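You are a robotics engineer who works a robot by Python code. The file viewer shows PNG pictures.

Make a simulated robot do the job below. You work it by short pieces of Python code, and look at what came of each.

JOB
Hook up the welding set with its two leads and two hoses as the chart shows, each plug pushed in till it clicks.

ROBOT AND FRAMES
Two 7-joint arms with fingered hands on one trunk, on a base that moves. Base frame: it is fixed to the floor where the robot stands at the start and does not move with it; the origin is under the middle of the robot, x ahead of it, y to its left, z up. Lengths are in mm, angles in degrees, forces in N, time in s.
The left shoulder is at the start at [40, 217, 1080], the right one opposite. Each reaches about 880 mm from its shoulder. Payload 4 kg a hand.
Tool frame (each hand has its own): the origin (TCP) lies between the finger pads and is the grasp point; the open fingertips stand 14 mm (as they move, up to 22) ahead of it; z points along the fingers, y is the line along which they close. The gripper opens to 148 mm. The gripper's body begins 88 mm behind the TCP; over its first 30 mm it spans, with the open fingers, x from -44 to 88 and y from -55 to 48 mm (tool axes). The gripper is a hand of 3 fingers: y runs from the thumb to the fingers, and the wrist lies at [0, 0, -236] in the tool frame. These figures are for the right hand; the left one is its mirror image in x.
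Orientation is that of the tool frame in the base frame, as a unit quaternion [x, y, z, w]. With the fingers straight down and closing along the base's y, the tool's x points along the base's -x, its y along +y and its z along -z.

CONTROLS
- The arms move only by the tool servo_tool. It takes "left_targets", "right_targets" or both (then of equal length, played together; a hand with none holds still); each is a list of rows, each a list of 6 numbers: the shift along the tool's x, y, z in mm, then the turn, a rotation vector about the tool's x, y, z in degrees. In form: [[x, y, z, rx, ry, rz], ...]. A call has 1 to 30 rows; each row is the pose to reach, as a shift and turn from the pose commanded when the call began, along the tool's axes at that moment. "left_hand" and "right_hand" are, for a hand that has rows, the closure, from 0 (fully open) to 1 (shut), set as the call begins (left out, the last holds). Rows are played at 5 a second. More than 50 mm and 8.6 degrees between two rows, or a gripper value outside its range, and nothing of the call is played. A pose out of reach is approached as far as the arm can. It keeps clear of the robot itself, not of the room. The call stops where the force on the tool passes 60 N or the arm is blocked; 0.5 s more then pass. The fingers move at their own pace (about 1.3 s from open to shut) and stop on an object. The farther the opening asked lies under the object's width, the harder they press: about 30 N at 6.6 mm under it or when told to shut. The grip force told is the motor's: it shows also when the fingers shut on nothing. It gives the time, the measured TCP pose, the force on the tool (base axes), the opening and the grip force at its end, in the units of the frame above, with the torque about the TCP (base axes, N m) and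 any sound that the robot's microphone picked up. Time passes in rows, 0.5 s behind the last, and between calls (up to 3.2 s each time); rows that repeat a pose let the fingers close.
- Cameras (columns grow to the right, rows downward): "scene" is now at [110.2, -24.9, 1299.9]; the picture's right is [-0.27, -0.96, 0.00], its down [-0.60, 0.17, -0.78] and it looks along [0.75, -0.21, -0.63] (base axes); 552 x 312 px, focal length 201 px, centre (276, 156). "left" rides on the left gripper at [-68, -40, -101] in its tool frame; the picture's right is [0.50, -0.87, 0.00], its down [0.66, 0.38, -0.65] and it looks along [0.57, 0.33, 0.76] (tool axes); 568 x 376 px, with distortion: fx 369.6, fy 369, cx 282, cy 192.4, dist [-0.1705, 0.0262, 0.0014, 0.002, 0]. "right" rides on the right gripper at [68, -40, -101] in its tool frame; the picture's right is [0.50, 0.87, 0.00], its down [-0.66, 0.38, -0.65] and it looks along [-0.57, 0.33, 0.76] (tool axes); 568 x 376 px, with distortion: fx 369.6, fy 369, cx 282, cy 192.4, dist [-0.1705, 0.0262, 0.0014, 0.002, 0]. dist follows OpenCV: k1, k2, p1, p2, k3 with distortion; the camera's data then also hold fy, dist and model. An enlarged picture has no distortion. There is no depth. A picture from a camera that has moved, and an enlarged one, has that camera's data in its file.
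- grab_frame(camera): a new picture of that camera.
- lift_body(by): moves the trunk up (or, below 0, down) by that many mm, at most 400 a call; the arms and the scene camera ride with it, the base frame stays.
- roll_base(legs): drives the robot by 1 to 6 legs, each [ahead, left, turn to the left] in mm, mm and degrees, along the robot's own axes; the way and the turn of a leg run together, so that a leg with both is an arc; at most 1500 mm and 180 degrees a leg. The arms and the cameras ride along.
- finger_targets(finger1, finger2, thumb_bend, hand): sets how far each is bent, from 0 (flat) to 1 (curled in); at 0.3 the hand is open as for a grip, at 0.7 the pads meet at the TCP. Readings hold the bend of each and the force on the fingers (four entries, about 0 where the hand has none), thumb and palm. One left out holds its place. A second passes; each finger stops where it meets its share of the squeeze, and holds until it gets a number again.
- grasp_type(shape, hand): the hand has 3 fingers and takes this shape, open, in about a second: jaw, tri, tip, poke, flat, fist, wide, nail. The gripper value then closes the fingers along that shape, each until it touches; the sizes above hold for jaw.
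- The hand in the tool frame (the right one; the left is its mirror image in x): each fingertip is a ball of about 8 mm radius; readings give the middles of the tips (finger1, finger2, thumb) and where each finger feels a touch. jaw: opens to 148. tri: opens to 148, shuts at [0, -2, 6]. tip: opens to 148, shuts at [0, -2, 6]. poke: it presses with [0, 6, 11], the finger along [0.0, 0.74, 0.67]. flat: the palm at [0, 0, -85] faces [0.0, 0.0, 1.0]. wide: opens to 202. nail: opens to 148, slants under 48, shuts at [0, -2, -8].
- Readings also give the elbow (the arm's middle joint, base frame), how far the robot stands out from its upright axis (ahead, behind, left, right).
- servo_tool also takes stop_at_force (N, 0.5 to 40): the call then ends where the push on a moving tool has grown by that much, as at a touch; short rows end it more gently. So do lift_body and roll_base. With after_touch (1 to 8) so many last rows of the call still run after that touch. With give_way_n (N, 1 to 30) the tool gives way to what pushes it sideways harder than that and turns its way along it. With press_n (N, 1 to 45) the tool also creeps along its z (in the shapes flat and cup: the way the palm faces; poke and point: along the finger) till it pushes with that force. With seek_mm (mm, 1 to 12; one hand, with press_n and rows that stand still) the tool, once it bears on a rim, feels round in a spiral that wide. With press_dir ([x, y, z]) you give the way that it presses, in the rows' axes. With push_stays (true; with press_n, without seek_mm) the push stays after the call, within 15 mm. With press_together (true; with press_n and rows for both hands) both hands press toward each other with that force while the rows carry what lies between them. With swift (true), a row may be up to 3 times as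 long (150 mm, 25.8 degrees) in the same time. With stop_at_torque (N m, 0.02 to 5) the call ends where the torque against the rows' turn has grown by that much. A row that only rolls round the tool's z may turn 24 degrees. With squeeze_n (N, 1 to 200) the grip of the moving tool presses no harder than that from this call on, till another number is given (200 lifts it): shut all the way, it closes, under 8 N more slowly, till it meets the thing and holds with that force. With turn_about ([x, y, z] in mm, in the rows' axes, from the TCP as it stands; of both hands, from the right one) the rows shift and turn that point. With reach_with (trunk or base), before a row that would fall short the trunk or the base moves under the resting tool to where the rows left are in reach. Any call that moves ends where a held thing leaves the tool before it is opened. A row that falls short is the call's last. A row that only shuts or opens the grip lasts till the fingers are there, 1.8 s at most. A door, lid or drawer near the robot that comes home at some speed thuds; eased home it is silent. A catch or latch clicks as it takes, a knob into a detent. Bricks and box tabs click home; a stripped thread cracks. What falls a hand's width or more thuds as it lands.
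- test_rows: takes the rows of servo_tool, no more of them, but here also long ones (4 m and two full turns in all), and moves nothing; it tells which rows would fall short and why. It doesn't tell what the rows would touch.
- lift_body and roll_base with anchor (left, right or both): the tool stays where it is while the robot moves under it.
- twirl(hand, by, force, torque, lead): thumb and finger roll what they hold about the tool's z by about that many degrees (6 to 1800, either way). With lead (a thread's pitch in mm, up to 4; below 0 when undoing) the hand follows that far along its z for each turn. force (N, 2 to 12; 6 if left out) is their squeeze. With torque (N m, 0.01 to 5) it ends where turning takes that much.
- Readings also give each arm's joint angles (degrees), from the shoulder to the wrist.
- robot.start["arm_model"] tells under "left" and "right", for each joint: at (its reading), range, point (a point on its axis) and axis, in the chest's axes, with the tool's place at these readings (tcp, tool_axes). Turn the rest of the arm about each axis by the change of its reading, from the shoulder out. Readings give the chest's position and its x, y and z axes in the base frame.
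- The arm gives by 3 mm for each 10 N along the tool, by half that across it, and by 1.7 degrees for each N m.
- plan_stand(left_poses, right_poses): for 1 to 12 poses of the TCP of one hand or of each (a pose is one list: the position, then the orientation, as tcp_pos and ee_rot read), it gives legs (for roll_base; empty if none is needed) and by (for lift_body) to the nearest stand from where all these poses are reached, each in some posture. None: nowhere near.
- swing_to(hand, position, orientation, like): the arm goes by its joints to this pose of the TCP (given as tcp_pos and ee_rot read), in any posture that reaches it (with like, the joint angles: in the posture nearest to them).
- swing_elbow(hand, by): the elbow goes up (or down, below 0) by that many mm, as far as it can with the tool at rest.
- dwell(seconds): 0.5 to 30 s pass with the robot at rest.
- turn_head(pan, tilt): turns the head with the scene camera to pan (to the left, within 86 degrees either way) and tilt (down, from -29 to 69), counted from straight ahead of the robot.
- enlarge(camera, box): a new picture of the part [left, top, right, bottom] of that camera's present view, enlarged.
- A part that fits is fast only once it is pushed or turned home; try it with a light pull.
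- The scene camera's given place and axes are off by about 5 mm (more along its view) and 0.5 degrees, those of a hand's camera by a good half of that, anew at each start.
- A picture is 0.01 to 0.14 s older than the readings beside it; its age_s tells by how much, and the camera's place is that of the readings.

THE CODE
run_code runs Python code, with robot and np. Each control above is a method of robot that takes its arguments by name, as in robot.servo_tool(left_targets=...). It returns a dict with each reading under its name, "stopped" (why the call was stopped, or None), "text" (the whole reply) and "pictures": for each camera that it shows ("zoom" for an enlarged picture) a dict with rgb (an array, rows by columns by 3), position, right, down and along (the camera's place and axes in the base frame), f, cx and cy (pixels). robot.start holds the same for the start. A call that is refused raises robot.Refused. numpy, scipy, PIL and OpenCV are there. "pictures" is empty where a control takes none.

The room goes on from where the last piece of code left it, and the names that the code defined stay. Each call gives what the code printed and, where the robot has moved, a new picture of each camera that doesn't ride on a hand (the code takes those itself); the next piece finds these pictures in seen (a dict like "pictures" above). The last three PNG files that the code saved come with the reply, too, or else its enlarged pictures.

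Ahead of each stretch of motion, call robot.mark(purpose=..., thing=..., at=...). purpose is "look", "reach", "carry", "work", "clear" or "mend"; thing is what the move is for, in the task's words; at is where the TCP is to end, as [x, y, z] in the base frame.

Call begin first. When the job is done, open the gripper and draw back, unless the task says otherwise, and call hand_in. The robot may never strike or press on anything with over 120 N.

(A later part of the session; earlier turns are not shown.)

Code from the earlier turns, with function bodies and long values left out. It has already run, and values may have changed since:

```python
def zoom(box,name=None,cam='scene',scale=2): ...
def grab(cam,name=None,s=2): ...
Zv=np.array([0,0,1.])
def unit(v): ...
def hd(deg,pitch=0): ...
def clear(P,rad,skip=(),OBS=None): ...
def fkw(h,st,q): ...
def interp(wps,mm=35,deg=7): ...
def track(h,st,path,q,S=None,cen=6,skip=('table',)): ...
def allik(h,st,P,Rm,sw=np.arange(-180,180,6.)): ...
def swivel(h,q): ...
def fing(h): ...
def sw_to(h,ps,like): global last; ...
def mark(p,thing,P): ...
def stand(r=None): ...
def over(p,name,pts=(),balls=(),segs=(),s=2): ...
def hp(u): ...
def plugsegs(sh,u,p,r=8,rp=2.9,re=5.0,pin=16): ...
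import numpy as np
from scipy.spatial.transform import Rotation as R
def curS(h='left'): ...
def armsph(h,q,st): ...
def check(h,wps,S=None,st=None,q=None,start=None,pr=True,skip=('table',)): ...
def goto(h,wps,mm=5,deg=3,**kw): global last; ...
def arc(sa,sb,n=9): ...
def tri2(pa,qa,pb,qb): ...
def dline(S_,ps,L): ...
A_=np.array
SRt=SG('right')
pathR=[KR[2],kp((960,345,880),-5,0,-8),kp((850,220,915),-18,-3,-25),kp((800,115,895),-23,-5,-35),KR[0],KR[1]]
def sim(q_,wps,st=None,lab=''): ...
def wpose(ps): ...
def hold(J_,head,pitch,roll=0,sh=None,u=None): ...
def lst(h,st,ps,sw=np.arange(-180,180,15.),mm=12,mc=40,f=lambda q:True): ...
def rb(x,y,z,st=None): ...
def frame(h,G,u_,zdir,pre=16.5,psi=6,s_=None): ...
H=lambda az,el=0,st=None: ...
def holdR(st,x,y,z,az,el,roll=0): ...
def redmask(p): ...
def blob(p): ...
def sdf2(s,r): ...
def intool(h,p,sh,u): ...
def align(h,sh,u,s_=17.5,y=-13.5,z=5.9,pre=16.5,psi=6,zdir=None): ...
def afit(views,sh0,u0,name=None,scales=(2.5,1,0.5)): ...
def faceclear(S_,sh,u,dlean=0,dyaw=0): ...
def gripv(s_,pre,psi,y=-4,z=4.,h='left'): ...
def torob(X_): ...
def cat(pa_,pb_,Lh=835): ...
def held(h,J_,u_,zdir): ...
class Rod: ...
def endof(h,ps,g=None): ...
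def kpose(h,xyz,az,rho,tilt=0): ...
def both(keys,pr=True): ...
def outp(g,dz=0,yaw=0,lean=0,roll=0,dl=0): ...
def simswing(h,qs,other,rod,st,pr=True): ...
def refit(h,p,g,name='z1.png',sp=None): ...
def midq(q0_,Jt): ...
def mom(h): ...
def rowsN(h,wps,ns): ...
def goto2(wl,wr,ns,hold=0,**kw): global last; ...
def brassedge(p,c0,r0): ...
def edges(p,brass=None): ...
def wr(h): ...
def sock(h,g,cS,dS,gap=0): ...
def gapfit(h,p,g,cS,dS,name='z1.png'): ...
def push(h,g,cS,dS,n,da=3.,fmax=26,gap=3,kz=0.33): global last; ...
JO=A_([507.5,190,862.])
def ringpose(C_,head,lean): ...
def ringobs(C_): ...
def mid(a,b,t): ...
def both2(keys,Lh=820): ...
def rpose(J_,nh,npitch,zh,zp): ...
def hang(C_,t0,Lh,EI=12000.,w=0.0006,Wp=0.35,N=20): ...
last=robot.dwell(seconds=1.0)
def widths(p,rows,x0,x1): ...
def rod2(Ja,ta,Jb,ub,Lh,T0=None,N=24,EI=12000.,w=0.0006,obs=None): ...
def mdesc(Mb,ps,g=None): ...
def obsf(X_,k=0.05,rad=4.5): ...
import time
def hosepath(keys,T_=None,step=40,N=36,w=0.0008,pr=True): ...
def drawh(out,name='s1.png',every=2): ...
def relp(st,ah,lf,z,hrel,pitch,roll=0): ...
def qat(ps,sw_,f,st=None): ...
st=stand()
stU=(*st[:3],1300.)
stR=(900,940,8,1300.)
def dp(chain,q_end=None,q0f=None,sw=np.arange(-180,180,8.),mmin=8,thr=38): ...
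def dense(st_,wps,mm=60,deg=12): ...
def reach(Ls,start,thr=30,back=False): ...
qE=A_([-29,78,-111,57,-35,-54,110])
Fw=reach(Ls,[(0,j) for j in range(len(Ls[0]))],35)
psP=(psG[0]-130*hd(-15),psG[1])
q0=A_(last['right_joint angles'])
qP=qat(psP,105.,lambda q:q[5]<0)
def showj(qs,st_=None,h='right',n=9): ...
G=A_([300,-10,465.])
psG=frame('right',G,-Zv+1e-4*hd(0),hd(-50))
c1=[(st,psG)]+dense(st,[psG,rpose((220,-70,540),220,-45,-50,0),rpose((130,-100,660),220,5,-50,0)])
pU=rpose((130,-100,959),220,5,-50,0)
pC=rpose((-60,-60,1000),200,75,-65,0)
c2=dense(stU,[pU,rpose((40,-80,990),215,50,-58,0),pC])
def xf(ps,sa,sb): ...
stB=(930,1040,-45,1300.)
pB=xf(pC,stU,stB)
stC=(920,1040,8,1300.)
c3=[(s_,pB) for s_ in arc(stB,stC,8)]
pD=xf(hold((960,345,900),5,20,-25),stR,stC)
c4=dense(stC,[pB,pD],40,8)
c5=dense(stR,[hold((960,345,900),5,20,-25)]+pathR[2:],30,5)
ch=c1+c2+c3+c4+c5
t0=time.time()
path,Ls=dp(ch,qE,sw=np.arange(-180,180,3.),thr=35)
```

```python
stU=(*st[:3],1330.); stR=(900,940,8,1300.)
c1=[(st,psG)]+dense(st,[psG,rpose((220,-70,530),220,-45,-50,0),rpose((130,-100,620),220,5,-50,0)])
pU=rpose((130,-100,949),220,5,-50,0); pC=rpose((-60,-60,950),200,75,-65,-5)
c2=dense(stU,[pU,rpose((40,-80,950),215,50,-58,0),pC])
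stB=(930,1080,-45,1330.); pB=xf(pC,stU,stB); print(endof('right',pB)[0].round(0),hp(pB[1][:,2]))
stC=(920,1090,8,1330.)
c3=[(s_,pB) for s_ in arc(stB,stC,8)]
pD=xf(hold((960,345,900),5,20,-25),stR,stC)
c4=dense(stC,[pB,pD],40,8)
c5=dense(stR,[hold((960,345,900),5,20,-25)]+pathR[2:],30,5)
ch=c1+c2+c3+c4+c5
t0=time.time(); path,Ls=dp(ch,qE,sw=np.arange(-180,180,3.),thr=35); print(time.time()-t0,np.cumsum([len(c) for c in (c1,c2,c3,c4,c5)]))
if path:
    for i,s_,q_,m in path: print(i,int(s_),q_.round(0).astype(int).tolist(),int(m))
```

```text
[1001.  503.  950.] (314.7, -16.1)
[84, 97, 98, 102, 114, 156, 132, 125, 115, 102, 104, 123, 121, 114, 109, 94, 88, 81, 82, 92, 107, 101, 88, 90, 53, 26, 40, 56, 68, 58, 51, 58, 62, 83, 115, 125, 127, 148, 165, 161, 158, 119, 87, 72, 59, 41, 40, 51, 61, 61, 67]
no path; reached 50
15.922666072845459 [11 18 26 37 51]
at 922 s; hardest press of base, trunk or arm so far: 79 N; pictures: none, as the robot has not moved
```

```python
Fw=reach(Ls,[(0,j) for j in range(len(Ls[0]))],35); n=len(Ls)
B=reach(Ls,[(n-1,j) for j,x in enumerate(Ls[-1]) if np.abs(x[1]-qE).max()<25],35,True); print('B from',min(i for i,j in B))
def lsx(Sx,i,k=12,lo=-999,hi=999):
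    xs=sorted([Ls[i][j] for i2,j in Sx if i2==i and Ls[i][j][0]%k==0],key=lambda x:x[0]%360)
    for x in xs:
        S_=armsph('right',x[1],ch[i][0])[0]; c=clear(S_[:,:3],S_[:,3]); print('     ',int(x[0]%360),x[1].round(0).astype(int).tolist(),'m',int(x[2]),'c',int(c[0]),c[1])
for i,k in ((0,30),(10,30),(17,30),(25,12),(36,30),(45,12),(50,12)): print('F',i); lsx(Fw,i,k)
for i in (min(i for i,j in B),30,33,36): print('B',i); lsx(B,i)
```

```text
B from 31
F 0
      0 [10, -5, -24, 61, 80, 14, 1] m 18 c 366 table
      30 [18, 6, -51, 61, 96, 34, -1] m 28 c 366 table
      30 [18, 6, -51, 61, -66, -34, -164] m 8 c 366 table
      60 [30, 11, -80, 61, -45, -52, -147] m 24 c 366 table
      60 [30, 11, -80, 61, 107, 52, 5] m 34 c 366 table
      90 [43, 10, -109, 61, -24, -68, -129] m 33 c 366 table
      90 [43, 10, -109, 61, 119, 68, 14] m 33 c 366 table
      120 [54, 3, -138, 61, 132, 80, 25] m 9 c 366 table
      120 [54, 3, -138, 61, -2, -80, -109] m 9 c 366 table
F 10
      0 [7, 3, 22, 86, -111, 61, 74] m 25 c 555 table
      0 [7, 3, 22, 86, 102, -61, -74] m 25 c 555 table
      30 [4, 20, -1, 86, 117, -34, -85] m 43 c 555 table
      30 [4, 20, -1, 86, -80, 34, 77] m 43 c 555 table
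      60 [9, 37, -28, 86, -9, 16, 32] m 57 c 555 table
      90 [26, 50, -65, 86, 61, 32, -29] m 57 c 555 table
      120 [54, 50, -110, 86, 77, 58, -42] m 36 c 555 table
      240 [68, -10, 135, 86, 60, -149, -88] m 11 c 370 table
      330 [17, -12, 48, 86, 94, -88, -70] m 11 c 469 table
      330 [17, -12, 48, 86, -138, 88, 58] m 11 c 469 table
F 17
      0 [-9, -7, 39, 123, -148, 63, 41] m 15 c 578 table
      0 [-9, -7, 39, 123, 65, -63, -105] m 16 c 578 table
      30 [-20, 13, 19, 123, 44, -39, -80] m 21 c 659 table
      60 [-24, 35, 2, 123, 0, -31, -25] m 21 c 659 table
      90 [-18, 57, -23, 123, -29, -46, 28] m 21 c 659 table
      120 [25, 72, -82, 123, 111, 71, -157] m 14 c 659 table
      120 [25, 72, -82, 123, -30, -71, 62] m 21 c 659 table
F 25
      0 [3, -4, 135, 117, -142, 108, 4] m 11 c 152 cab2
      0 [3, -4, 135, 117, 107, -108, -107] m 11 c 152 cab2
      12 [-3, -9, 127, 117, -132, 93, 13] m 13 c 152 cab2
      12 [-3, -9, 127, 117, 104, -93, -111] m 13 c 152 cab2
      24 [-11, -14, 117, 117, -123, 79, 21] m 8 c 152 cab2
      24 [-11, -14, 117, 117, 102, -79, -114] m 8 c 152 cab2
      84 [-56, -14, 63, 117, -78, 13, 37] m 8 c 152 cab2
      84 [-56, -14, 63, 117, 109, -13, -137] m 8 c 152 cab2
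F 36
      0 [-1, 5, 98, 128, 57, -141, -122] m 15 c 152 cab2
      30 [-24, 5, 81, 128, 66, -131, -99] m 15 c 152 cab2
      60 [-47, 12, 65, 128, 65, -112, -83] m 15 c 152 cab2
      330 [22, 11, 114, 128, 37, -135, -156] m 15 c 109 wall
F 45
      0 [-15, 28, 120, 83, 42, -99, -158] m 13 c 74 ribL
      12 [-22, 25, 113, 83, 47, -96, -151] m 21 c 69 ribL
      24 [-29, 23, 106, 83, 52, -92, -144] m 28 c 64 ribL
      36 [-37, 21, 99, 83, 56, -87, -138] m 29 c 59 ribL
      48 [-44, 21, 92, 83, 59, -81, -132] m 21 c 54 ribL
      60 [-52, 21, 85, 83, 61, -74, -127] m 14 c 46 ribL
F 50
      36 [-37, 30, 99, 55, 58, -60, -161] m 10 c 40 ribL
      48 [-43, 30, 91, 55, 63, -54, -157] m 14 c 33 ribL
      60 [-48, 30, 83, 55, 67, -48, -153] m 17 c 28 ribL
B 31
B 30
B 33
      204 [13, 103, -124, 128, -19, -75, 73] m 15 c 152 cab2
      216 [-32, 101, -87, 128, -16, -85, 86] m 15 c 151 cab2
B 36
      132 [84, 134, -138, 128, 44, -65, -37] m 9 c 152 cab2
      144 [74, 127, -138, 128, 36, -60, -26] m 9 c 152 cab2
      156 [62, 120, -136, 128, 28, -56, -12] m 11 c 152 cab2
      168 [47, 114, -130, 128, 19, -53, 3] m 15 c 152 cab2
      180 [26, 109, -117, 128, 10, -53, 19] m 15 c 152 cab2
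      192 [-5, 106, -96, 128, 2, -55, 36] m 15 c 152 cab2
      204 [-38, 107, -71, 128, -4, -59, 52] m 15 c 134 wall
at 922 s; hardest press of base, trunk or arm so far: 79 N; pictures: none, as the robot has not moved
```

```python
zd=-30; psG=frame('right',G,-Zv+1e-4*hd(0),hd(zd)); psP=(psG[0]-130*hd(zd),psG[1])
lst('right',st,psP,sw=np.arange(60,121,15.),mm=8,mc=30)
qP=qat(psP,95.,lambda q:q[5]>0 and q[4]>0); showj([q0,qP],n=5)
K1=rpose((230,-70,520),235,-45,-30,0); K2=rpose((130,-110,620),240,5,-28,0)
q=sim(qP,[psG,K1,K2],st,'arc'); print(swivel('right',q))
K3=rpose((50,-60,950),245,50,-22,-5); K4=rpose((-20,0,950),300,80,-15,-10)
q=sim(q,[K3,K4],stU,'up'); print(swivel('right',q))
stV=(-80,600,0,1330.)
for s_ in arc(stU,stV,7)[1:]:
    o=track('right',s_,[K4,K4,K4],q,S=SRt,cen=0); q=o['q'][-1]; print(np.round(s_),q.round(0),round(o['err'],1),round(o['marg']),round(swivel('right',q)))
qV=q
```

```text
60 [9, 29, -56, 82, -90, -19, -145] m 26 c 508 table
     60 [9, 29, -56, 82, 80, 19, 25] m 52 c 508 table
     75 [18, 33, -73, 82, -77, -32, -142] m 30 c 508 table
     75 [18, 33, -73, 82, 87, 32, 22] m 56 c 508 table
     90 [28, 34, -91, 82, -66, -45, -135] m 37 c 508 table
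     90 [28, 34, -91, 82, 91, 45, 22] m 55 c 508 table
     105 [38, 33, -109, 82, -55, -57, -127] m 37 c 508 table
     105 [38, 33, -109, 82, 94, 57, 23] m 37 c 508 table
     120 [47, 29, -126, 82, -44, -70, -118] m 20 c 508 table
     120 [47, 29, -126, 82, 98, 70, 24] m 20 c 508 table
  0.00 [ 59. -45. 617.] z [347.  -8.] u [225. -40.] dev 0 elb [-296.  253.  697.]
  0.25 [143. -28. 564.] z [344. -14.] u [204. -49.] dev 42 elb [-269.  223.  697.]
  0.50 [192.   1. 517.] z [339. -19.] u [184. -50.] dev 51 elb [-246.  196.  703.]
  0.75 [203.  32. 482.] z [334. -20.] u [170. -51.] dev 33 elb [-227.  171.  713.]
  1.00 [182.  54. 466.] z [330. -16.] u [158. -56.] dev 0 elb [-213.  146.  727.]
arc
    [40, 18, -97, 59, 95, 39, 35] m41 e0 c408 j6min38
    [39, 14, -112, 19, 46, 83, 38] m17 e15 c419 j6min41
    [49, 24, -116, 8, 19, 103, 8] m6 e40 c510 j6min84
-46.61952238869991
up
    [44, 32, -62, 8, -48, 115, -33] m6 e98 c588 j6min104
    [43, 41, -99, 8, -24, 122, -72] m6 e151 c669 j6min114
-47.53736767901664
[  25.  536.  -51. 1330.] [  33.   50. -100.    8.  -11.  122.  -74.] 160.6 6 -33
[  10.  556.  -41. 1330.] [ 19.  57. -95.   8.   0. 122. -76.] 170.4 6 -19
[  -9.  573.  -31. 1330.] [  0.  61. -81.   8.   8. 122. -78.] 176.3 6 -10
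[ -31.  586.  -21. 1330.] [-21.  61. -63.   8.  13. 122. -78.] 177.5 6 -3
[ -55.  595.  -10. 1330.] [-39.  56. -47.   8.  16. 122. -79.] 173.8 6 1
[ -80.  600.   -0. 1330.] [-50.  49. -35.   8.  18. 122. -78.] 166.0 6 3
at 922 s; hardest press of base, trunk or arm so far: 79 N; pictures: none, as the robot has not moved
```

```python
p_,q_=np.radians(17),np.radians(6); uT=A_([-np.cos(p_)*np.cos(q_),-np.cos(p_)*np.sin(q_),np.sin(p_)]); shT=A_([0,-4,5.])+31*uT
K1=rpose((230,-70,520),235,-45,-30,0); K2=rpose((130,-110,620),240,5,-28,0)
q=sim(qP,[psG,K1,K2],st,'arc'); print(swivel('right',q))
K2u=(K2[0]+329*Zv,K2[1]); K3=rpose((50,-60,950),245,45,-22,-5); K4=rpose((-20,0,950),170,80,-15,0)
print(hp(K4[1][:,2]))
q=sim(q,[K3,K4],stU,'up'); print(swivel('right',q))
stV=(-80,600,0,1330.)
for s_ in arc(stU,stV,7)[1:]:
    o=track('right',s_,[K4,K4,K4],q,S=SRt,cen=0); q=o['q'][-1]; print(np.round(s_),q.round(0),round(o['err'],1),round(o['marg']),round(swivel('right',q)))
qV=q
```

```text
arc
    [40, 18, -97, 59, 95, 39, 35] m41 e0 c408 j6min38
    [43, 28, -98, 73, 110, 53, -28] m42 e0 c409 j6min38
    [46, 45, -100, 87, 91, 67, -69] m47 e0 c432 j6min54
106.5953418981704
(344.6, 27.0)
up
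    [38, 54, -100, 88, 63, 78, -95] m47 e0 c510 j6min67
    [27, 52, -92, 65, 15, 109, -122] m48 e0 c598 j6min80
130.6206600100402
[  25.  536.  -51. 1330.] [  19.   57.  -88.   66.   17.  117. -129.] 0.2 43 142
[  10.  556.  -41. 1330.] [   9.   61.  -84.   65.   17.  128. -138.] 0.2 34 154
[  -9.  573.  -31. 1330.] [  -2.   62.  -79.   63.   16.  141. -148.] 0.3 23 166
[ -31.  586.  -21. 1330.] [ -16.   61.  -70.   61.   10.  155. -159.] 0.0 9 176
[ -55.  595.  -10. 1330.] [ -34.   56.  -47.   58.    9.  155. -156.] 0.0 9 175
[ -80.  600.   -0. 1330.] [ -45.   47.  -32.   53.    8.  156. -152.] 0.0 8 174
at 922 s; hardest press of base, trunk or arm so far: 79 N; pictures: none, as the robot has not moved
```

```python
q=sim(qP,[psG,K1,K2],st,'arc')
K3=rpose((70,-50,950),255,45,-22,-15); K4=hold((20,30,950),-12,58,0)
print(hp(K4[1][:,2]))
q=sim(q,[K3,K4],stU,'up'); print(swivel('right',q)); qU=q
stV=(-60,620,0,1330.)
for s_ in arc(stU,stV,7)[1:]:
    o=track('right',s_,[K4,K4,K4],q,S=SRt,cen=0); q=o['q'][-1]; print(np.round(s_),q.round(0),round(o['err'],1),round(o['marg']),round(swivel('right',q)))
qV=q
keysB=[((130,-110,950),240,5),((70,-50,950),255,45),((40,0,950),300,65),((20,30,950),348,58),((60,380,950),348,58),((330,560,950),348,58),((650,540,950),348,58),((1000,500,950),348,58),((980,490,900),365,20),((960,345,890),365,20)]
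outB,TB=hosepath(keysB); drawh(outB)
```

```text
arc
    [40, 18, -97, 59, 95, 39, 35] m41 e0 c408 j6min38
    [43, 28, -98, 73, 110, 53, -28] m42 e0 c409 j6min38
    [46, 45, -100, 87, 91, 67, -69] m47 e0 c432 j6min54
(348.0, -15.0)
up
    [43, 56, -102, 98, 78, 66, -105] m45 e0 c510 j6min65
    [54, 71, -112, 109, 56, 36, -115] m35 e0 c591 j6min35
129.0411336420825
[  30.  538.  -51. 1330.] [  48.   80. -112.  109.   57.   46. -120.] 0.2 35 140
[  19.  560.  -41. 1330.] [  42.   86. -113.  108.   57.   58. -125.] 0.2 34 153
[   3.  580.  -31. 1330.] [  36.   90. -118.  106.   57.   74. -131.] 0.2 29 169
[ -15.  597.  -21. 1330.] [  29.   91. -125.  103.   56.   94. -138.] 0.2 22 -173
[ -37.  611.  -10. 1330.] [  22.   87. -133.  100.   52.  119. -148.] 0.0 14 -152
[ -60.  620.   -0. 1330.] [   8.   81. -135.   96.   40.  153. -166.] 0.0 6 -130
[ 70. -50. 950.] 255 45 M (-56, -37) maxM [89 57] F 0.6 low [164. 185. 641.]
[ 40.   0. 950.] 300 65 M (-14, -10) maxM [42 32] F 0.5 low [134. 162. 639.]
[ 20.  30. 950.] 348 58 M (-36, 13) maxM [36 13] F 0.3 low [122. 149. 649.]
[ 60. 380. 950.] 348 58 M (-36, -11) maxM [36 11] F 0.3 low [136. 267. 643.]
[330. 560. 950.] 348 58 M (-16, -12) maxM [31 12] F 0.3 low [220. 359. 660.]
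[650. 540. 950.] 348 58 M (-7, -3) maxM [14  8] F 0.4 low [385. 435. 670.]
[1000.  500.  950.] 348 58 M (47, -7) maxM [49 12] F 1.0 low [621. 454. 748.]
[980. 490. 900.] 365 20 M (-34, 46) maxM [34 46] F 0.9 low [553. 440. 729.]
[960. 345. 890.] 365 20 M (-35, 15) maxM [35 15] F 0.4 low [549. 331. 656.]
at 922 s; hardest press of base, trunk or arm so far: 79 N; pictures: s1.png
```

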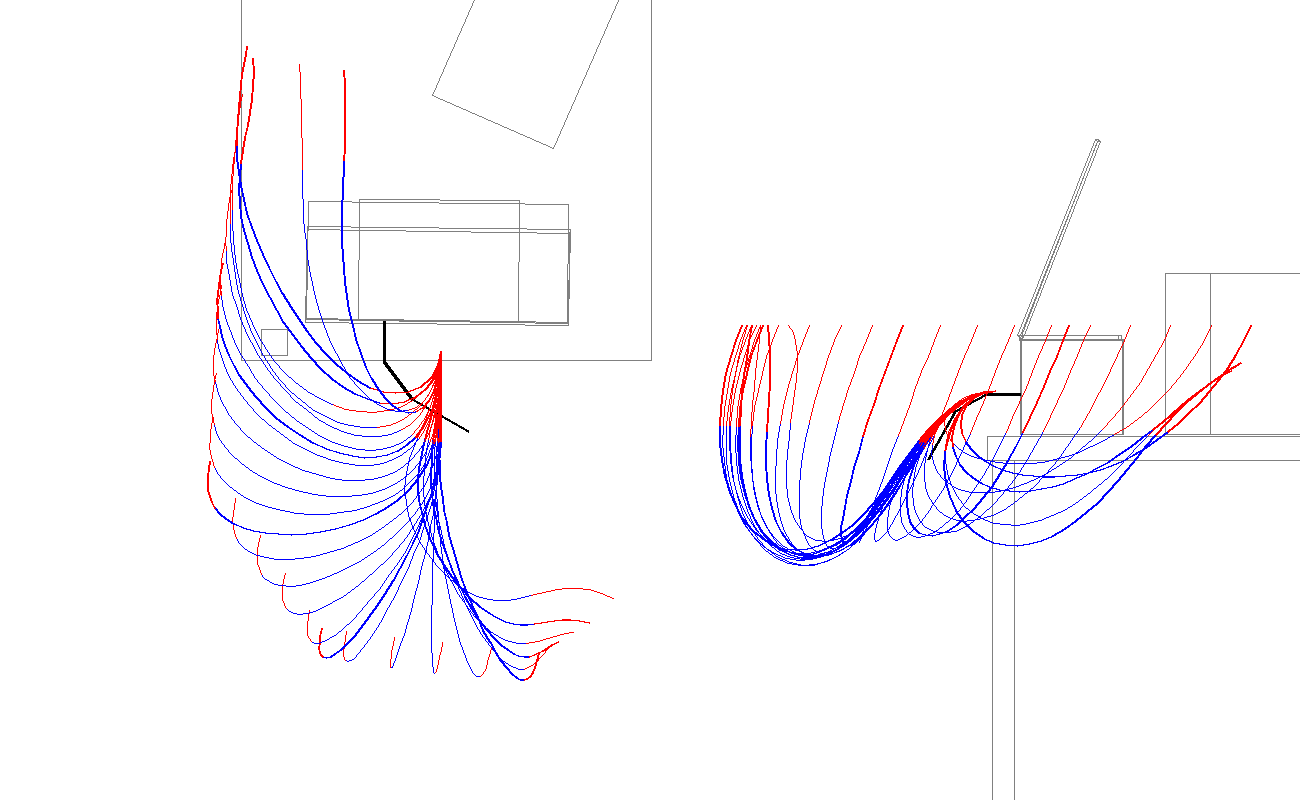

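```python
pE=hold((965,340,900),0,20,-20)
print('entry'); lst('right',stR,pE,sw=np.arange(160,230,10.),mm=8,mc=25)
stV=(-40,640,0,1330.)
for zc,pt in ((950,25),(1000,25)):
    K4=hold((30,20,zc),-5,pt,-20)
    print('side',zc); lst('right',stV,K4,sw=np.arange(150,220,15.),mm=5,mc=25)
    qs=[q_ for s,q_,m in allik('right',stV,*K4,sw=A_([185.])) if m>5 and q_[5]<0 and q_[1]>90]
    q=qs[0]
    for s_ in arc(stV,stU,7)[1:]:
        o=track('right',s_,[K4,K4,K4],q,S=SRt,cen=0); q=o['q'][-1]; print(np.round(s_),q.round(0),round(o['err'],1),round(o['marg']),round(swivel('right',q)))
```

```text
entry
side 950
     180 [48, 114, -141, 119, -49, -59, 58] m 6 c 614 board
     180 [48, 114, -141, 119, 99, 59, -154] m 6 c 614 board
     195 [24, 106, -128, 119, -43, -75, 70] m 18 c 614 board
     195 [24, 106, -128, 119, 95, 75, -152] m 18 c 614 board
     210 [160, 78, 85, 119, -35, -91, 83] m 10 c 614 board
     210 [160, 78, 85, 119, 91, 91, -151] m 10 c 614 board
     210 [-20, 102, -95, 119, -35, -91, 83] m 25 c 614 board
     210 [-20, 102, -95, 119, 91, 91, -151] m 21 c 614 board
[ -18.  626.  -10. 1330.] [  36.  109. -122.  123.  -45.  -56.   48.] 0.0 21 173
[   1.  608.  -21. 1330.] [  34.  105. -108.  126.  -37.  -48.   30.] 0.0 18 160
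[  16.  587.  -31. 1330.] [ 33.  99. -96. 129. -24. -42.   9.] 0.0 15 145
[  27.  564.  -41. 1330.] [ 33.  90. -86. 130.  -5. -40. -15.] 0.0 14 129
[  35.  539.  -51. 1330.] [ 38.  80. -83. 131.  13. -43. -36.] 0.0 13 114
[  37.  514.  -62. 1330.] [ 45.  68. -84. 130.  25. -49. -49.] 0.0 14 102
side 1000
     150 [63, 135, -132, 124, -50, -27, 30] m 11 c 614 board
     150 [63, 135, -132, 124, 116, 27, -164] m 8 c 614 board
     165 [51, 127, -132, 124, -54, -42, 48] m 14 c 614 board
     165 [51, 127, -132, 124, 104, 42, -154] m 14 c 614 board
     180 [35, 120, -129, 124, -52, -58, 61] m 17 c 614 board
     180 [35, 120, -129, 124, 97, 58, -150] m 17 c 614 board
     195 [14, 113, -120, 124, -46, -74, 73] m 19 c 614 board
     195 [14, 113, -120, 124, 92, 74, -148] m 19 c 614 board
     210 [164, 71, 78, 124, -38, -91, 85] m 6 c 614 board
     210 [164, 71, 78, 124, 88, 91, -148] m 6 c 614 board
     210 [-16, 109, -102, 124, -38, -91, 85] m 19 c 614 board
     210 [-16, 109, -102, 124, 88, 91, -148] m 19 c 614 board
[ -18.  626.  -10. 1330.] [  23.  116. -110.  128.  -47.  -55.   52.] 0.0 16 174
[   1.  608.  -21. 1330.] [ 18. 112. -93. 132. -38. -48.  35.] 0.0 12 162
[  16.  587.  -31. 1330.] [ 13. 107. -75. 135. -23. -42.  14.] 0.0 9 148
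[  27.  564.  -41. 1330.] [  5.  98. -54. 136.   0. -40. -15.] 0.0 8 130
[  35.  539.  -51. 1330.] [  5.  81. -38. 137.  33. -49. -52.] 0.1 7 103
[  37.  514.  -62. 1330.] [ 18.  64. -42. 136.  50. -63. -68.] 0.0 8 82
at 922 s; hardest press of base, trunk or arm so far: 79 N; pictures: none, as the robot has not moved
```

```python
zd=-40; psG=frame('right',G,-Zv+1e-4*hd(0),hd(zd)); psP=(psG[0]-130*hd(zd),psG[1]); qP=qat(psP,90.,lambda q:q[5]>0 and q[4]>0)
K1=rpose((230,-70,520),232,-45,-40,0); K2=rpose((130,-120,620),232,0,-42,-10)
q2=sim(qP,[psG,K1,K2],st,'arc'); K2u=(K2[0]+329*Zv,K2[1])
K4=hold((60,-40,960),-8,28,-20); lst('right',stU,K4,sw=np.arange(80,130,10.),mm=5,mc=25)
q4=qat(K4,100.,lambda q:q[5]<0 and abs(q[4])<90,stU); showj([q2,q4],stU,n=7)
stV=(-40,620,0,1330.); q=q4
for s_ in arc(stU,stV,7)[1:]:
    o=track('right',s_,[K4,K4,K4],q,S=SRt,cen=0); q=o['q'][-1]; print(np.round(s_),q.round(0),round(o['err'],1),round(o['marg']),round(swivel('right',q)))
qV=q
mb_t=psG[1].T@hd(245)
poses=interp([psG,K1,K2,K2u],50,10)+[fkw('right',stU,q2+(q4-q2)*t) for t in np.linspace(0,1,16)]
rd=Rod(w=0.0008)
for i,ps in enumerate(poses):
    J_,u_,zw=endof('right',ps); mb=ps[1]@mb_t; mb=unit(mb-u_*(u_@mb)); rd.solve(JO,hd(0),Zv,J_,u_,mb)
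    if i%3==0 or i==len(poses)-1: print(i,J_.round(0),np.round(hp(u_)),'tw',round(np.degrees(rd.th)),'M',mdesc(rd.Mb,ps),round(rd.Mb@u_),'low',rd.X[rd.X[:,2].argmin()].round(0))
```

```text
arc
    [42, 15, -105, 61, 110, 54, 21] m38 e0 c389 j6min54
    [47, 23, -110, 71, 111, 70, -28] m37 e0 c390 j6min55
    [62, 43, -117, 97, 116, 77, -81] m30 e0 c422 j6min70
     80 [26, 59, -51, 120, 44, -52, -71] m 23 c 602 table
     90 [39, 62, -69, 120, 36, -47, -60] m 23 c 602 table
     100 [56, 64, -90, 120, 27, -43, -47] m 23 c 602 table
     110 [72, 62, -111, 120, 17, -41, -32] m 23 c 602 table
     120 [85, 59, -129, 120, 6, -40, -15] m 17 c 602 table
  0.00 [ 118. -129.  953.] z [305. -10.] u [232.  -0.] dev 0 elb [-218.   51. 1184.]
  0.17 [175. -65. 990.] z [327.  -5.] u [255.   7.] dev 86 elb [-239.   55. 1188.]
  0.33 [ 197.    7. 1006.] z [347.  -6.] u [277.  18.] dev 136 elb [-259.   60. 1193.]
  0.50 [187.  59. 995.] z [360. -14.] u [298.  28.] dev 152 elb [-279.   66. 1200.]
  0.67 [158.  71. 968.] z [  3. -27.] u [321.  34.] dev 137 elb [-298.   72. 1207.]
  0.83 [117.  34. 951.] z [352. -39.] u [340.  33.] dev 86 elb [-317.   80. 1215.]
  1.00 [ 73. -36. 970.] z [326. -41.] u [352.  28.] dev 0 elb [-335.   88. 1224.]
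[  33.  536.  -51. 1330.] [ 49.  76. -86. 122.  19. -39. -38.] 0.0 22 108
[  25.  558.  -41. 1330.] [ 40.  87. -84. 123.   3. -35. -21.] 0.0 21 120
[  13.  577.  -31. 1330.] [ 34.  96. -88. 122. -18. -36.   6.] 0.0 22 136
[  -2.  595.  -21. 1330.] [  34.  104. -100.  120.  -34.  -41.   31.] 0.0 24 151
[ -20.  609.  -10. 1330.] [  36.  109. -114.  118.  -43.  -50.   50.] 0.0 26 165
[ -40.  620.   -0. 1330.] [  39.  111. -129.  114.  -47.  -60.   66.] 0.0 18 178
0 [287. -22. 490.] [234. -81.] tw 0 M (72, 61) 0 low [286. -23. 489.]
3 [244. -58. 513.] [232. -54.] tw -62 M (111, -7) 0 low [244. -58. 511.]
6 [191. -89. 560.] [231. -27.] tw -113 M (76, -84) 0 low [223. 174. 544.]
9 [ 130. -120.  620.] [232.  -0.] tw -110 M (36, -88) 0 low [216. 151. 515.]
12 [ 130. -120.  761.] [232.  -0.] tw -87 M (47, -107) 0 low [194. 182. 581.]
15 [ 130. -120.  902.] [232.  -0.] tw -45 M (62, -109) 0 low [197. 222. 655.]
18 [156. -95. 965.] [242.   2.] tw -7 M (75, -95) 0 low [200. 245. 694.]
21 [197.  -7. 995.] [268.  13.] tw 35 M (66, -72) 0 low [202. 272. 695.]
24 [189.  63. 987.] [294.  26.] tw 44 M (31, -57) 0 low [182. 272. 672.]
27 [150.  76. 954.] [321.  34.] tw 27 M (-14, -36) 0 low [155. 242. 649.]
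30 [ 98.  22. 938.] [343.  32.] tw -4 M (-52, 7) 0 low [141. 185. 656.]
32 [ 60. -40. 960.] [352.  28.] tw -26 M (-59, 52) 0 low [124. 135. 691.]
at 922 s; hardest press of base, trunk or arm so far: 79 N; pictures: none, as the robot has not moved
```

```python
psP=(psG[0]-140*hd(zd),psG[1]); qP=qat(psP,88.,lambda q:q[5]>0 and q[4]>0); print(qP.round(0)); showj([q0,qP],n=6)
hoseL=[A_([360,104,858.]),A_([345,55,760.]),A_([320,10,620.]),A_([300,-10,480.]),A_([300,-10,400.])]
dm=min(dline(curS('right'),fkw('right',st,q0+(qP-q0)*t),hoseL)[0] for t in np.linspace(0,1,15)); print('hose clearance',dm)
if dm>60:
    mark('reach','red water hose plug',psG[0]); sw_to('right',psP,[float(x) for x in qP])
    print(last['stopped'],np.round(last['right_joint angles']))
    pr_=grab('right','s2.png',2)
```

```text
[  32.   29. -104.   86.  100.   69.    6.]
  0.00 [ 59. -45. 617.] z [347.  -8.] u [274. -52.] dev 0 elb [-296.  253.  697.]
  0.20 [141. -32. 581.] z [343. -11.] u [270. -66.] dev 50 elb [-269.  232.  693.]
  0.40 [198.  -4. 543.] z [338. -14.] u [261. -77.] dev 72 elb [-244.  211.  693.]
  0.60 [224.  31. 509.] z [332. -17.] u [241. -83.] dev 67 elb [-221.  192.  697.]
  0.80 [220.  61. 482.] z [326. -18.] u [216. -87.] dev 41 elb [-202.  173.  704.]
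  1.00 [187.  79. 466.] z [320. -16.] u [321. -90.] dev 0 elb [-186.  154.  715.]
hose clearance 71.9
right stop None t 925.1 P [188.4  79.9 466.5] F [ 0.8 -0.5  0.1] T [-0. -0. -0.] q [ 29.  30. -99.  87.  99.  66.   5.] sw 83 elbow [-198.  166.  708.] err [ 1.   0.6 -0. ] 0.27
  >> hardest press of base, trunk or arm so far: 79 N
  >> stops so far: 2
None [ 29.  30. -99.  87.  99.  66.   5.]
at 925 s; hardest press of base, trunk or arm so far: 79 N; pictures: scene, s2.png
```

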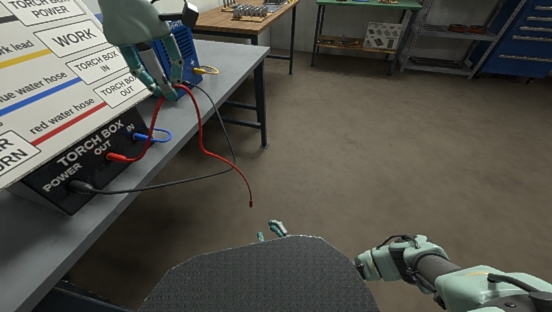

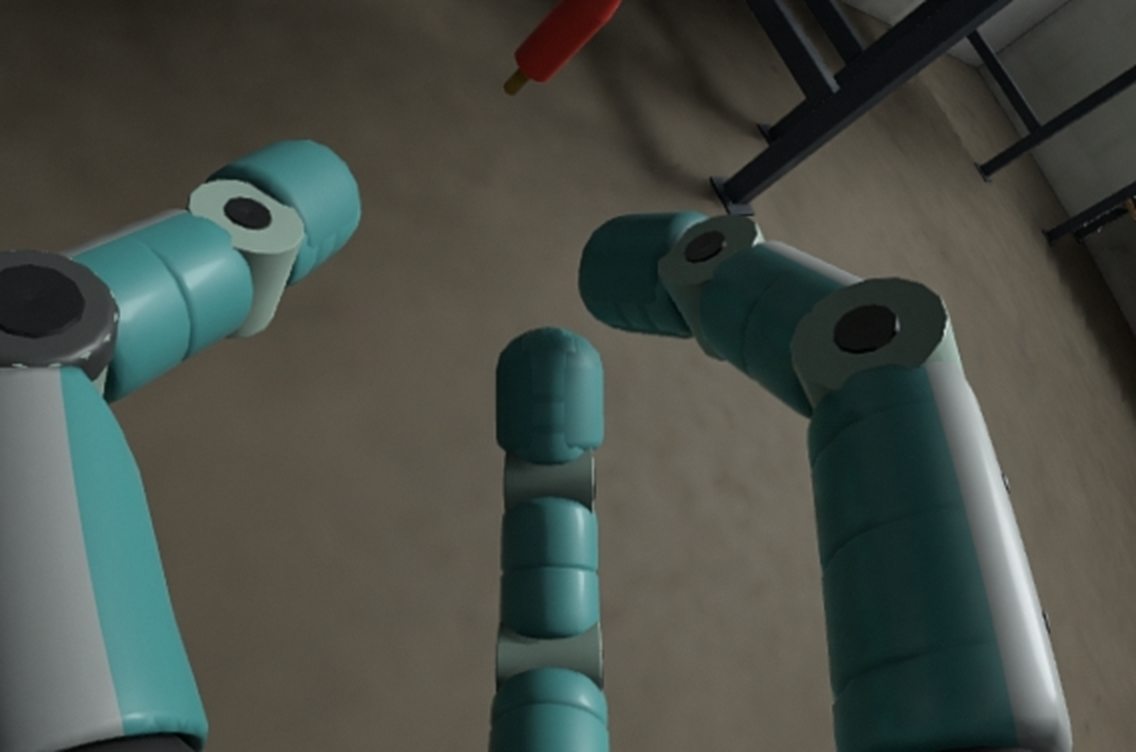

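```python
pz=zoom([226,176,278,228],'s1.png'); ph=zoom([220,0,340,80],'s2.png','right'); pr_=grab('right')
tp,e=tri2(pz,(559,370),pr_,(510,89)); print('tip',tp.round(1),round(e,1))
```

```text
tip [310.3 -20.5 397.9] 7.6
at 926 s; hardest press of base, trunk or arm so far: 79 N; pictures: s1.png, s2.png
```

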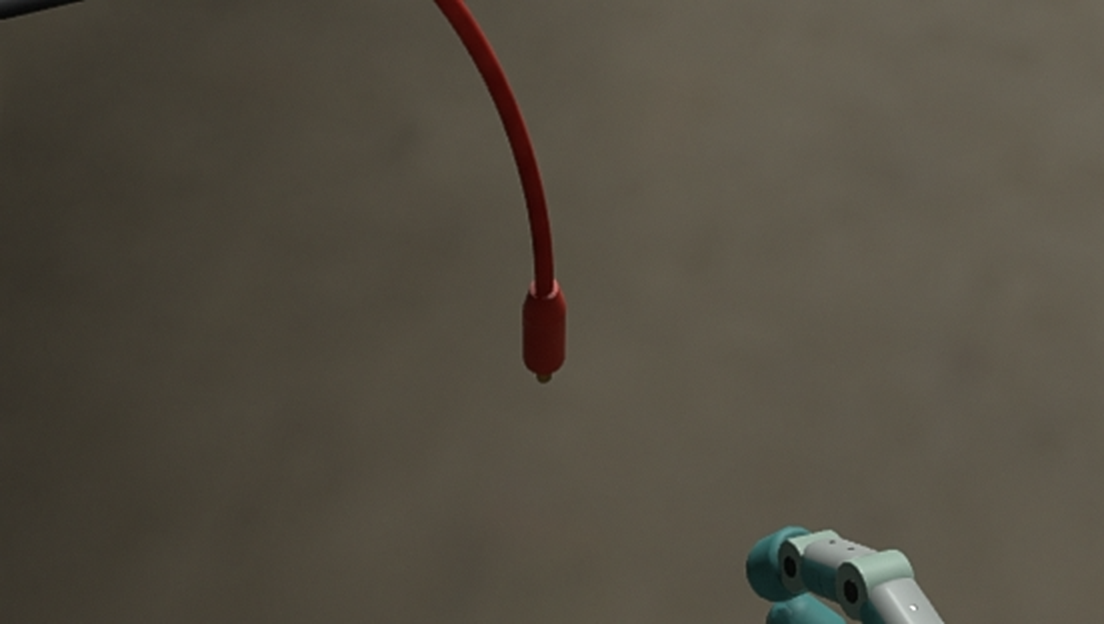

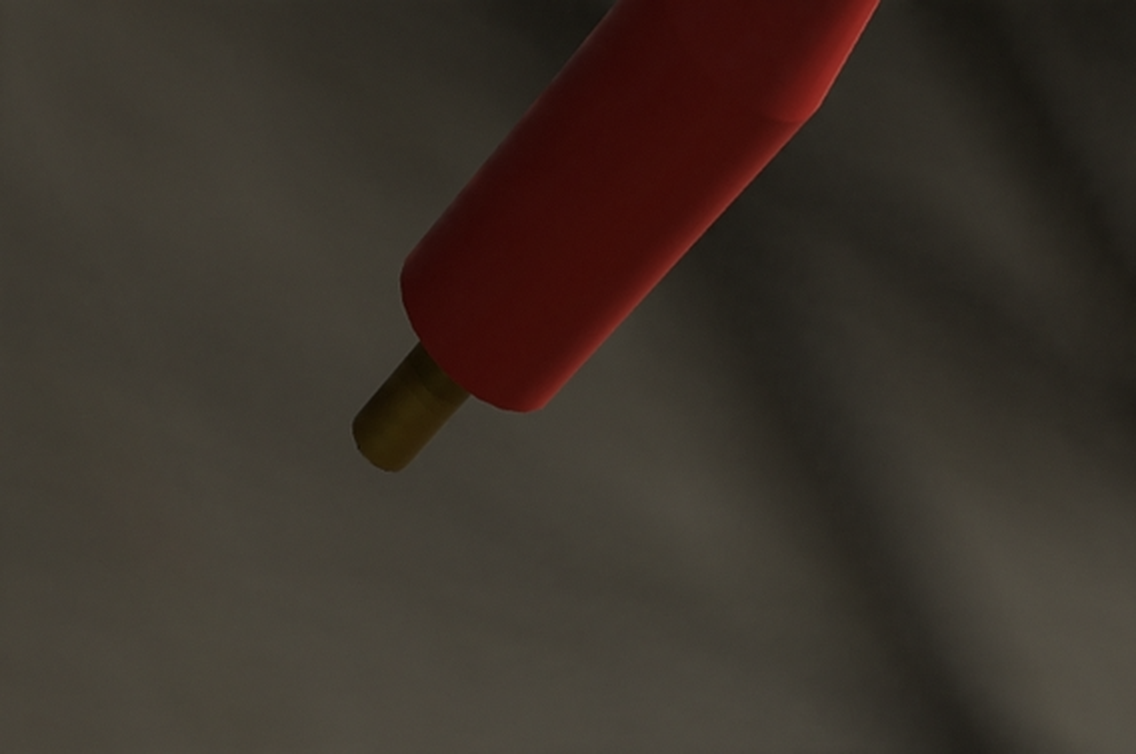

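```python
tp,e=tri2(pz,(544,377),ph,(378,448)); print('tip',tp.round(1),round(e,1))
u=hd(30,-84); sh,u=afit([ph],tp-16*u,u,'s2.png'); intool('right',ph,sh,u)
sh2,u2=afit([ph,pz],sh,u); intool('right',ph,sh2,u2); over(pz,'s1.png',segs=plugsegs(sh,u,pz,8.05,2.9,5.0,16))
last=robot.finger_targets(finger1=0.68,finger2=0.70,thumb_bend=0.54,hand='right'); fing('right')
ph=zoom([220,0,340,80],None,'right'); sh3,u3=afit([ph],sh,u); intool('right',ph,sh3,u3)
```

```text
tip [312.9 -21.1 395.4] 1.0
afit inliers 128 rms 0.26
sh [313.5 -23.9 409. ] (43.7, -85.6) J [310.8 -26.5 456.8] | tool: s 39.9 y -1.6 z 170.6 yaw 10.4 prelean 17.1
afit inliers 154 rms 0.35
sh [313.4 -23.8 409. ] (54.5, -85.5) J [311.1 -26.9 456.8] | tool: s 39.8 y -1.6 z 170.6 yaw 10.5 prelean 16.3
right tips [[9.9, 6.5, 6.2], [-6.8, 4.0, 5.7], [1.2, -37.6, 6.5]] bend [0.68, 0.7, 0.54] ff [0.0, 0.0, 0.1, 0.0, 0.0, 0.0] w 29.8 gf 0.0
afit inliers 130 rms 0.28
sh [314.5 -22.9 408.6] (46.4, -85.5) J [311.9 -25.6 456.5] | tool: s 39.7 y -2.8 z 170.7 yaw 10.5 prelean 16.9
at 926 s; hardest press of base, trunk or arm so far: 79 N; pictures: scene, s2.png, s1.png
```

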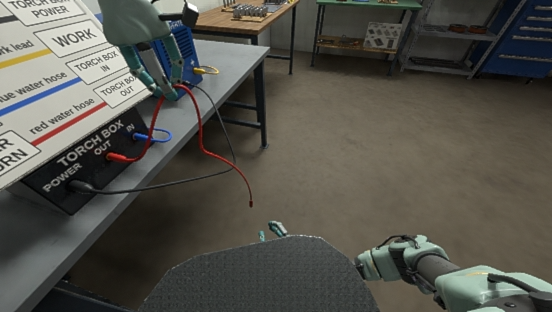

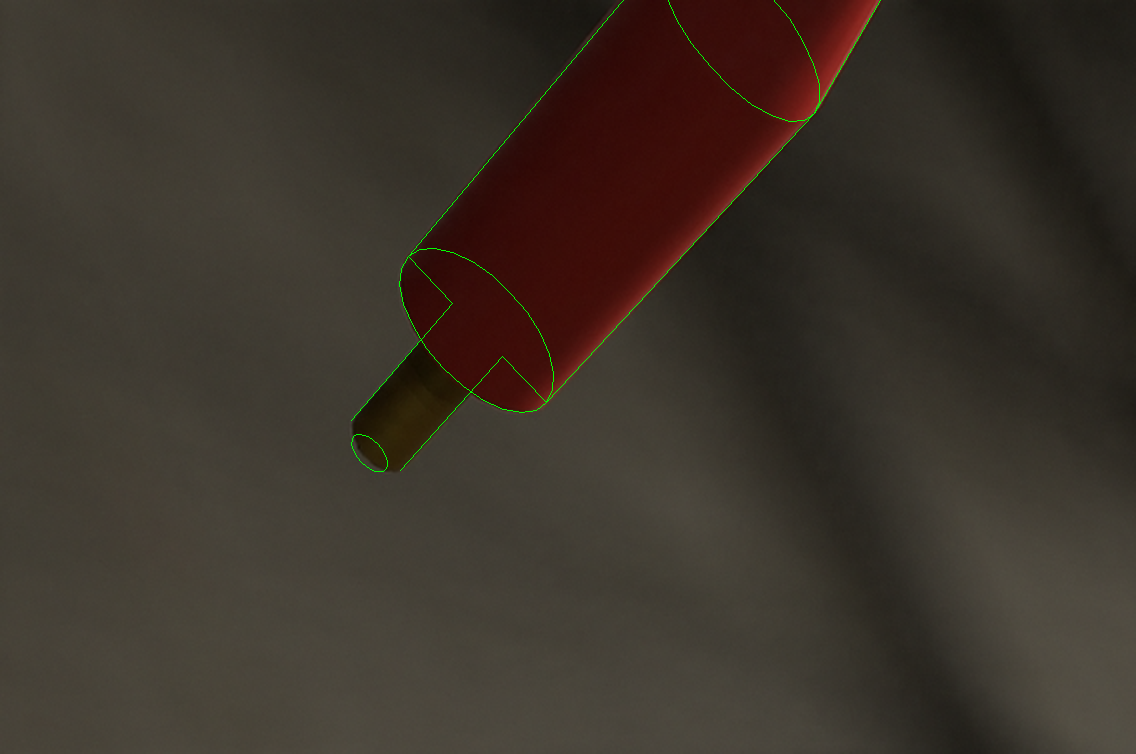

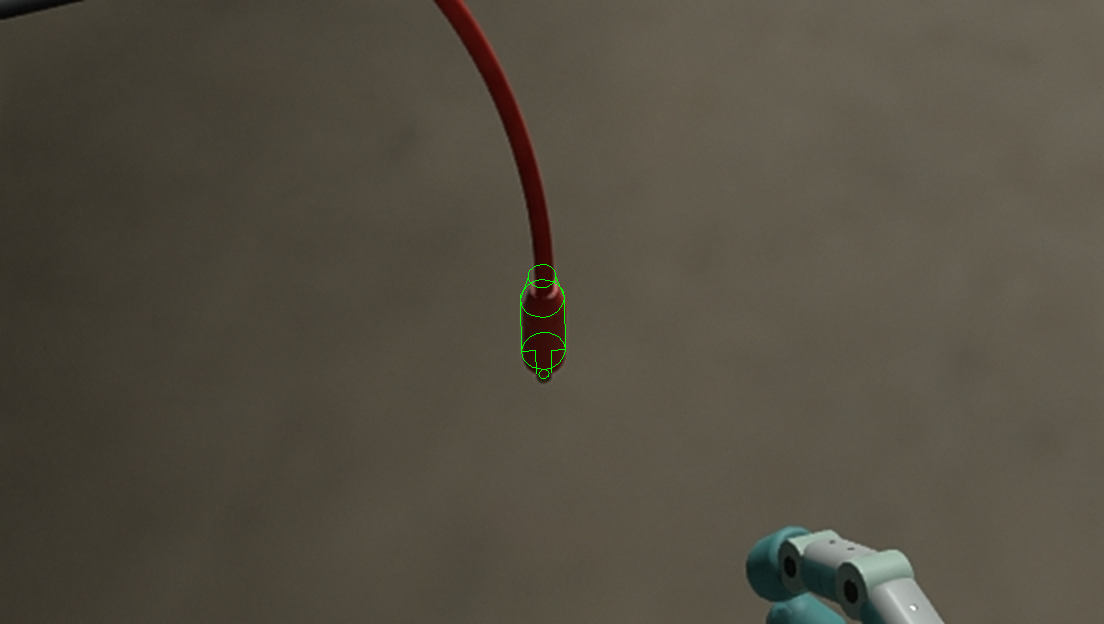

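```python
sh,u=sh3,u3
ps=align('right',sh,u,y=-16,z=36); o=check('right',[ps,align('right',sh,u,y=-13.8,z=6.2)],skip=())
if o['ok']:
    mark('reach','red water hose plug',ps[0]); goto('right',[ps],mm=16,deg=3,hold=2,stop_at_force=None) if False else goto('right',[ps],mm=16,deg=3,hold=2)
    ph=zoom([198,30,388,250],None,'right'); sh,u=afit([ph],sh,u,'s2.png'); intool('right',ph,sh,u)
```

```text
check {'err': 0.0, 'arm': (400.1, 'table', 12, 10), 'hand': (304.3, 'table', 32, 10), 'marg': 33} [  39.   10. -100.   46.  100.   46.   39.] sw 86
right stop None t 928.7 P [277.6 -13.8 450.7] F [-0.1  0.3  0.2] T [ 0.  0. -0.] q [ 38.  16. -99.  59. 103.  51.  28.] sw 85 elbow [-93. 152. 717.] 
  >> left_mean force: [-0.25, 0.3, -1.09]
  >> right_mean force: [0.39, -0.08, -0.37]
  >> right joints allow a turn about the tool's z of: [140.0, -210.0]
  >> hardest press of base, trunk or arm so far: 79 N
  >> stops so far: 2
right tips [[9.9, 6.5, 6.2], [-6.8, 4.0, 5.7], [1.2, -37.6, 6.5]] bend [0.68, 0.7, 0.54] ff [0.0, 0.1, 0.1, 0.0, 0.0, 0.0] w 29.7 gf 0.0
afit inliers 102 rms 0.32
sh [314.2 -22.2 410.2] (42.9, -85.5) J [311.4 -24.8 458.1] | tool: s 16.3 y -15.4 z 34.3 yaw 6.5 prelean 16.6
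at 929 s; hardest press of base, trunk or arm so far: 79 N; pictures: scene, s2.png
```

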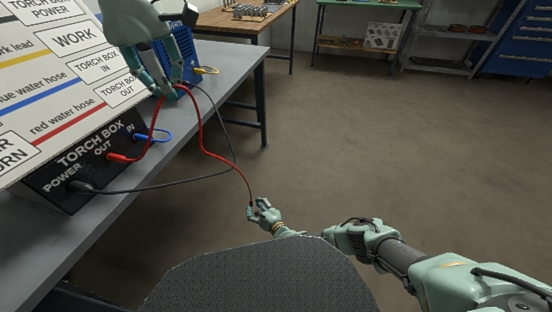

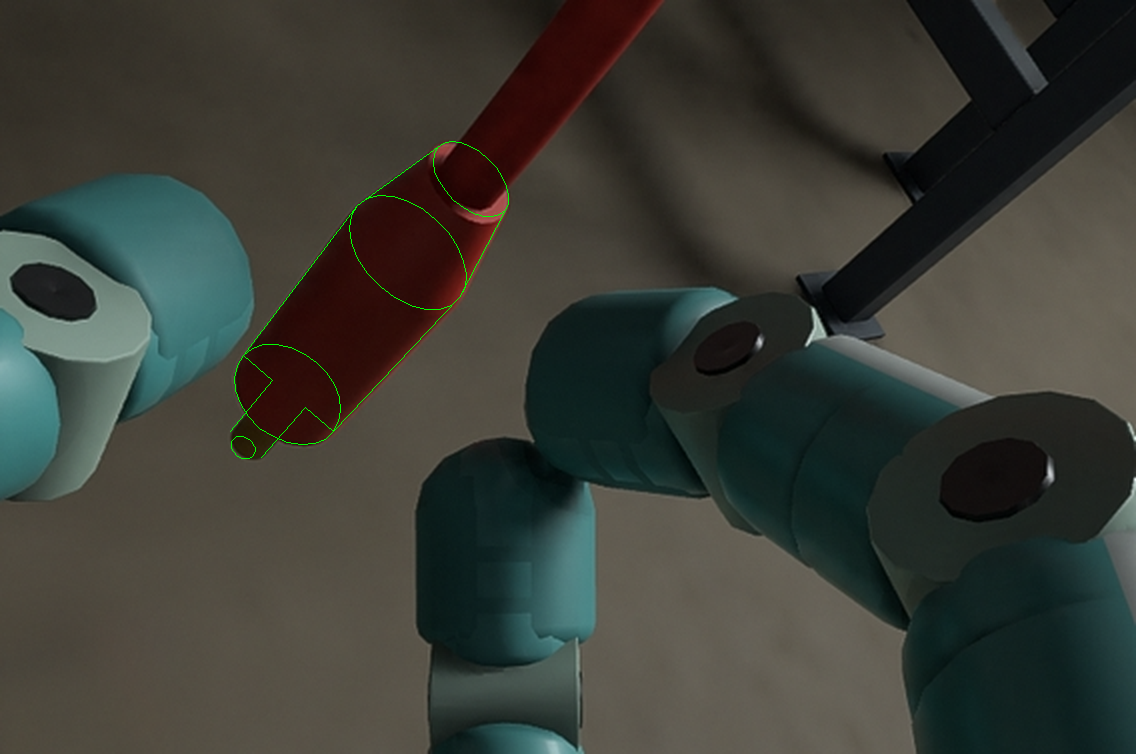

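```python
ps=align('right',sh,u,y=-13.8,z=6.2); mark('reach','red water hose plug',ps[0]); goto('right',[ps],mm=6,deg=2,hold=2)
ph=zoom([198,60,368,250],None,'right'); sh,u=afit([ph],sh,u,'s2.png'); intool('right',ph,sh,u)
```

```text
right stop None t 930.2 P [298.7 -31.1 441.1] F [ 1.  -0.5 -0.2] T [ 0. -0.  0.] q [ 39.  10. -99.  47. 100.  47.  38.] sw 86 elbow [-63. 162. 713.] 
  >> left_mean force: [-0.14, 0.38, -0.99]
  >> right_mean force: [0.14, 0.23, 0.05]
  >> right joints allow a turn about the tool's z of: [130.0, -220.0]
  >> hardest press of base, trunk or arm so far: 79 N
  >> stops so far: 2
right tips [[9.9, 6.5, 6.2], [-6.8, 4.0, 5.7], [1.2, -37.6, 6.5]] bend [0.68, 0.7, 0.54] ff [0.0, 0.0, 0.1, 0.1, 0.0, 0.1] w 29.7 gf 0.1
afit inliers 119 rms 0.34
sh [312.5 -21.3 411.1] (26.8, -85.3) J [309.  -23.  458.9] | tool: s 18.0 y -14.9 z 4.6 yaw 5.4 prelean 18.0
at 930 s; hardest press of base, trunk or arm so far: 79 N; pictures: scene, s2.png
```

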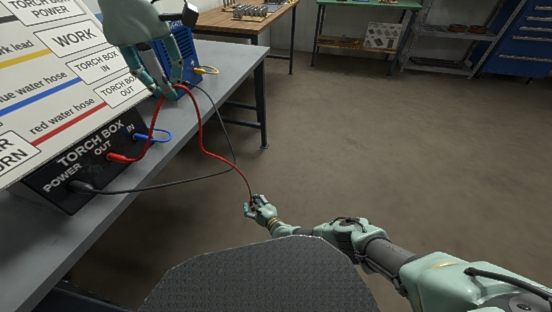

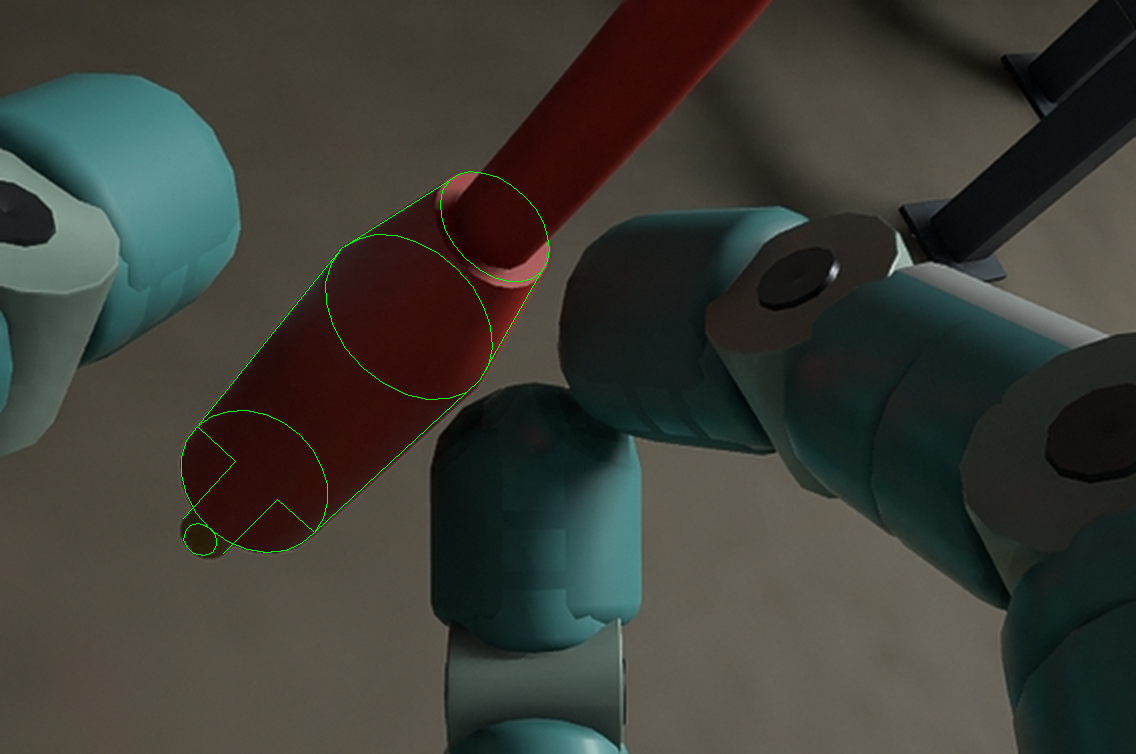

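```python
ph=zoom([198,60,368,250],None,'right')
BR=True; sa,ua=afit([ph],sh,u,'s2.png'); intool('right',ph,sa,ua); BR=False
sb,ub=afit([ph],sh,u); intool('right',ph,sb,ub)
ph2=zoom([215,100,315,240],None,'right'); sc_,uc=afit([ph2],sa,ua,'s3.png'); intool('right',ph2,sc_,uc)
```

```text
afit inliers 135 rms 0.41
sh [312.4 -21.2 411.5] (15.4, -85.2) J [308.5 -22.3 459.4] | tool: s 18.3 y -15.1 z 4.0 yaw 5.1 prelean 18.9
afit inliers 125 rms 0.36
sh [312.5 -21.3 411. ] (28.5, -85.4) J [309.1 -23.1 458.8] | tool: s 17.9 y -14.8 z 4.7 yaw 5.5 prelean 17.9
afit inliers 160 rms 0.34
sh [312.3 -21.  411.7] (19.5, -85.3) J [308.6 -22.3 459.5] | tool: s 18.4 y -15.1 z 4.0 yaw 5.2 prelean 18.6
at 930 s; hardest press of base, trunk or arm so far: 79 N; pictures: s2.png, s3.png
```

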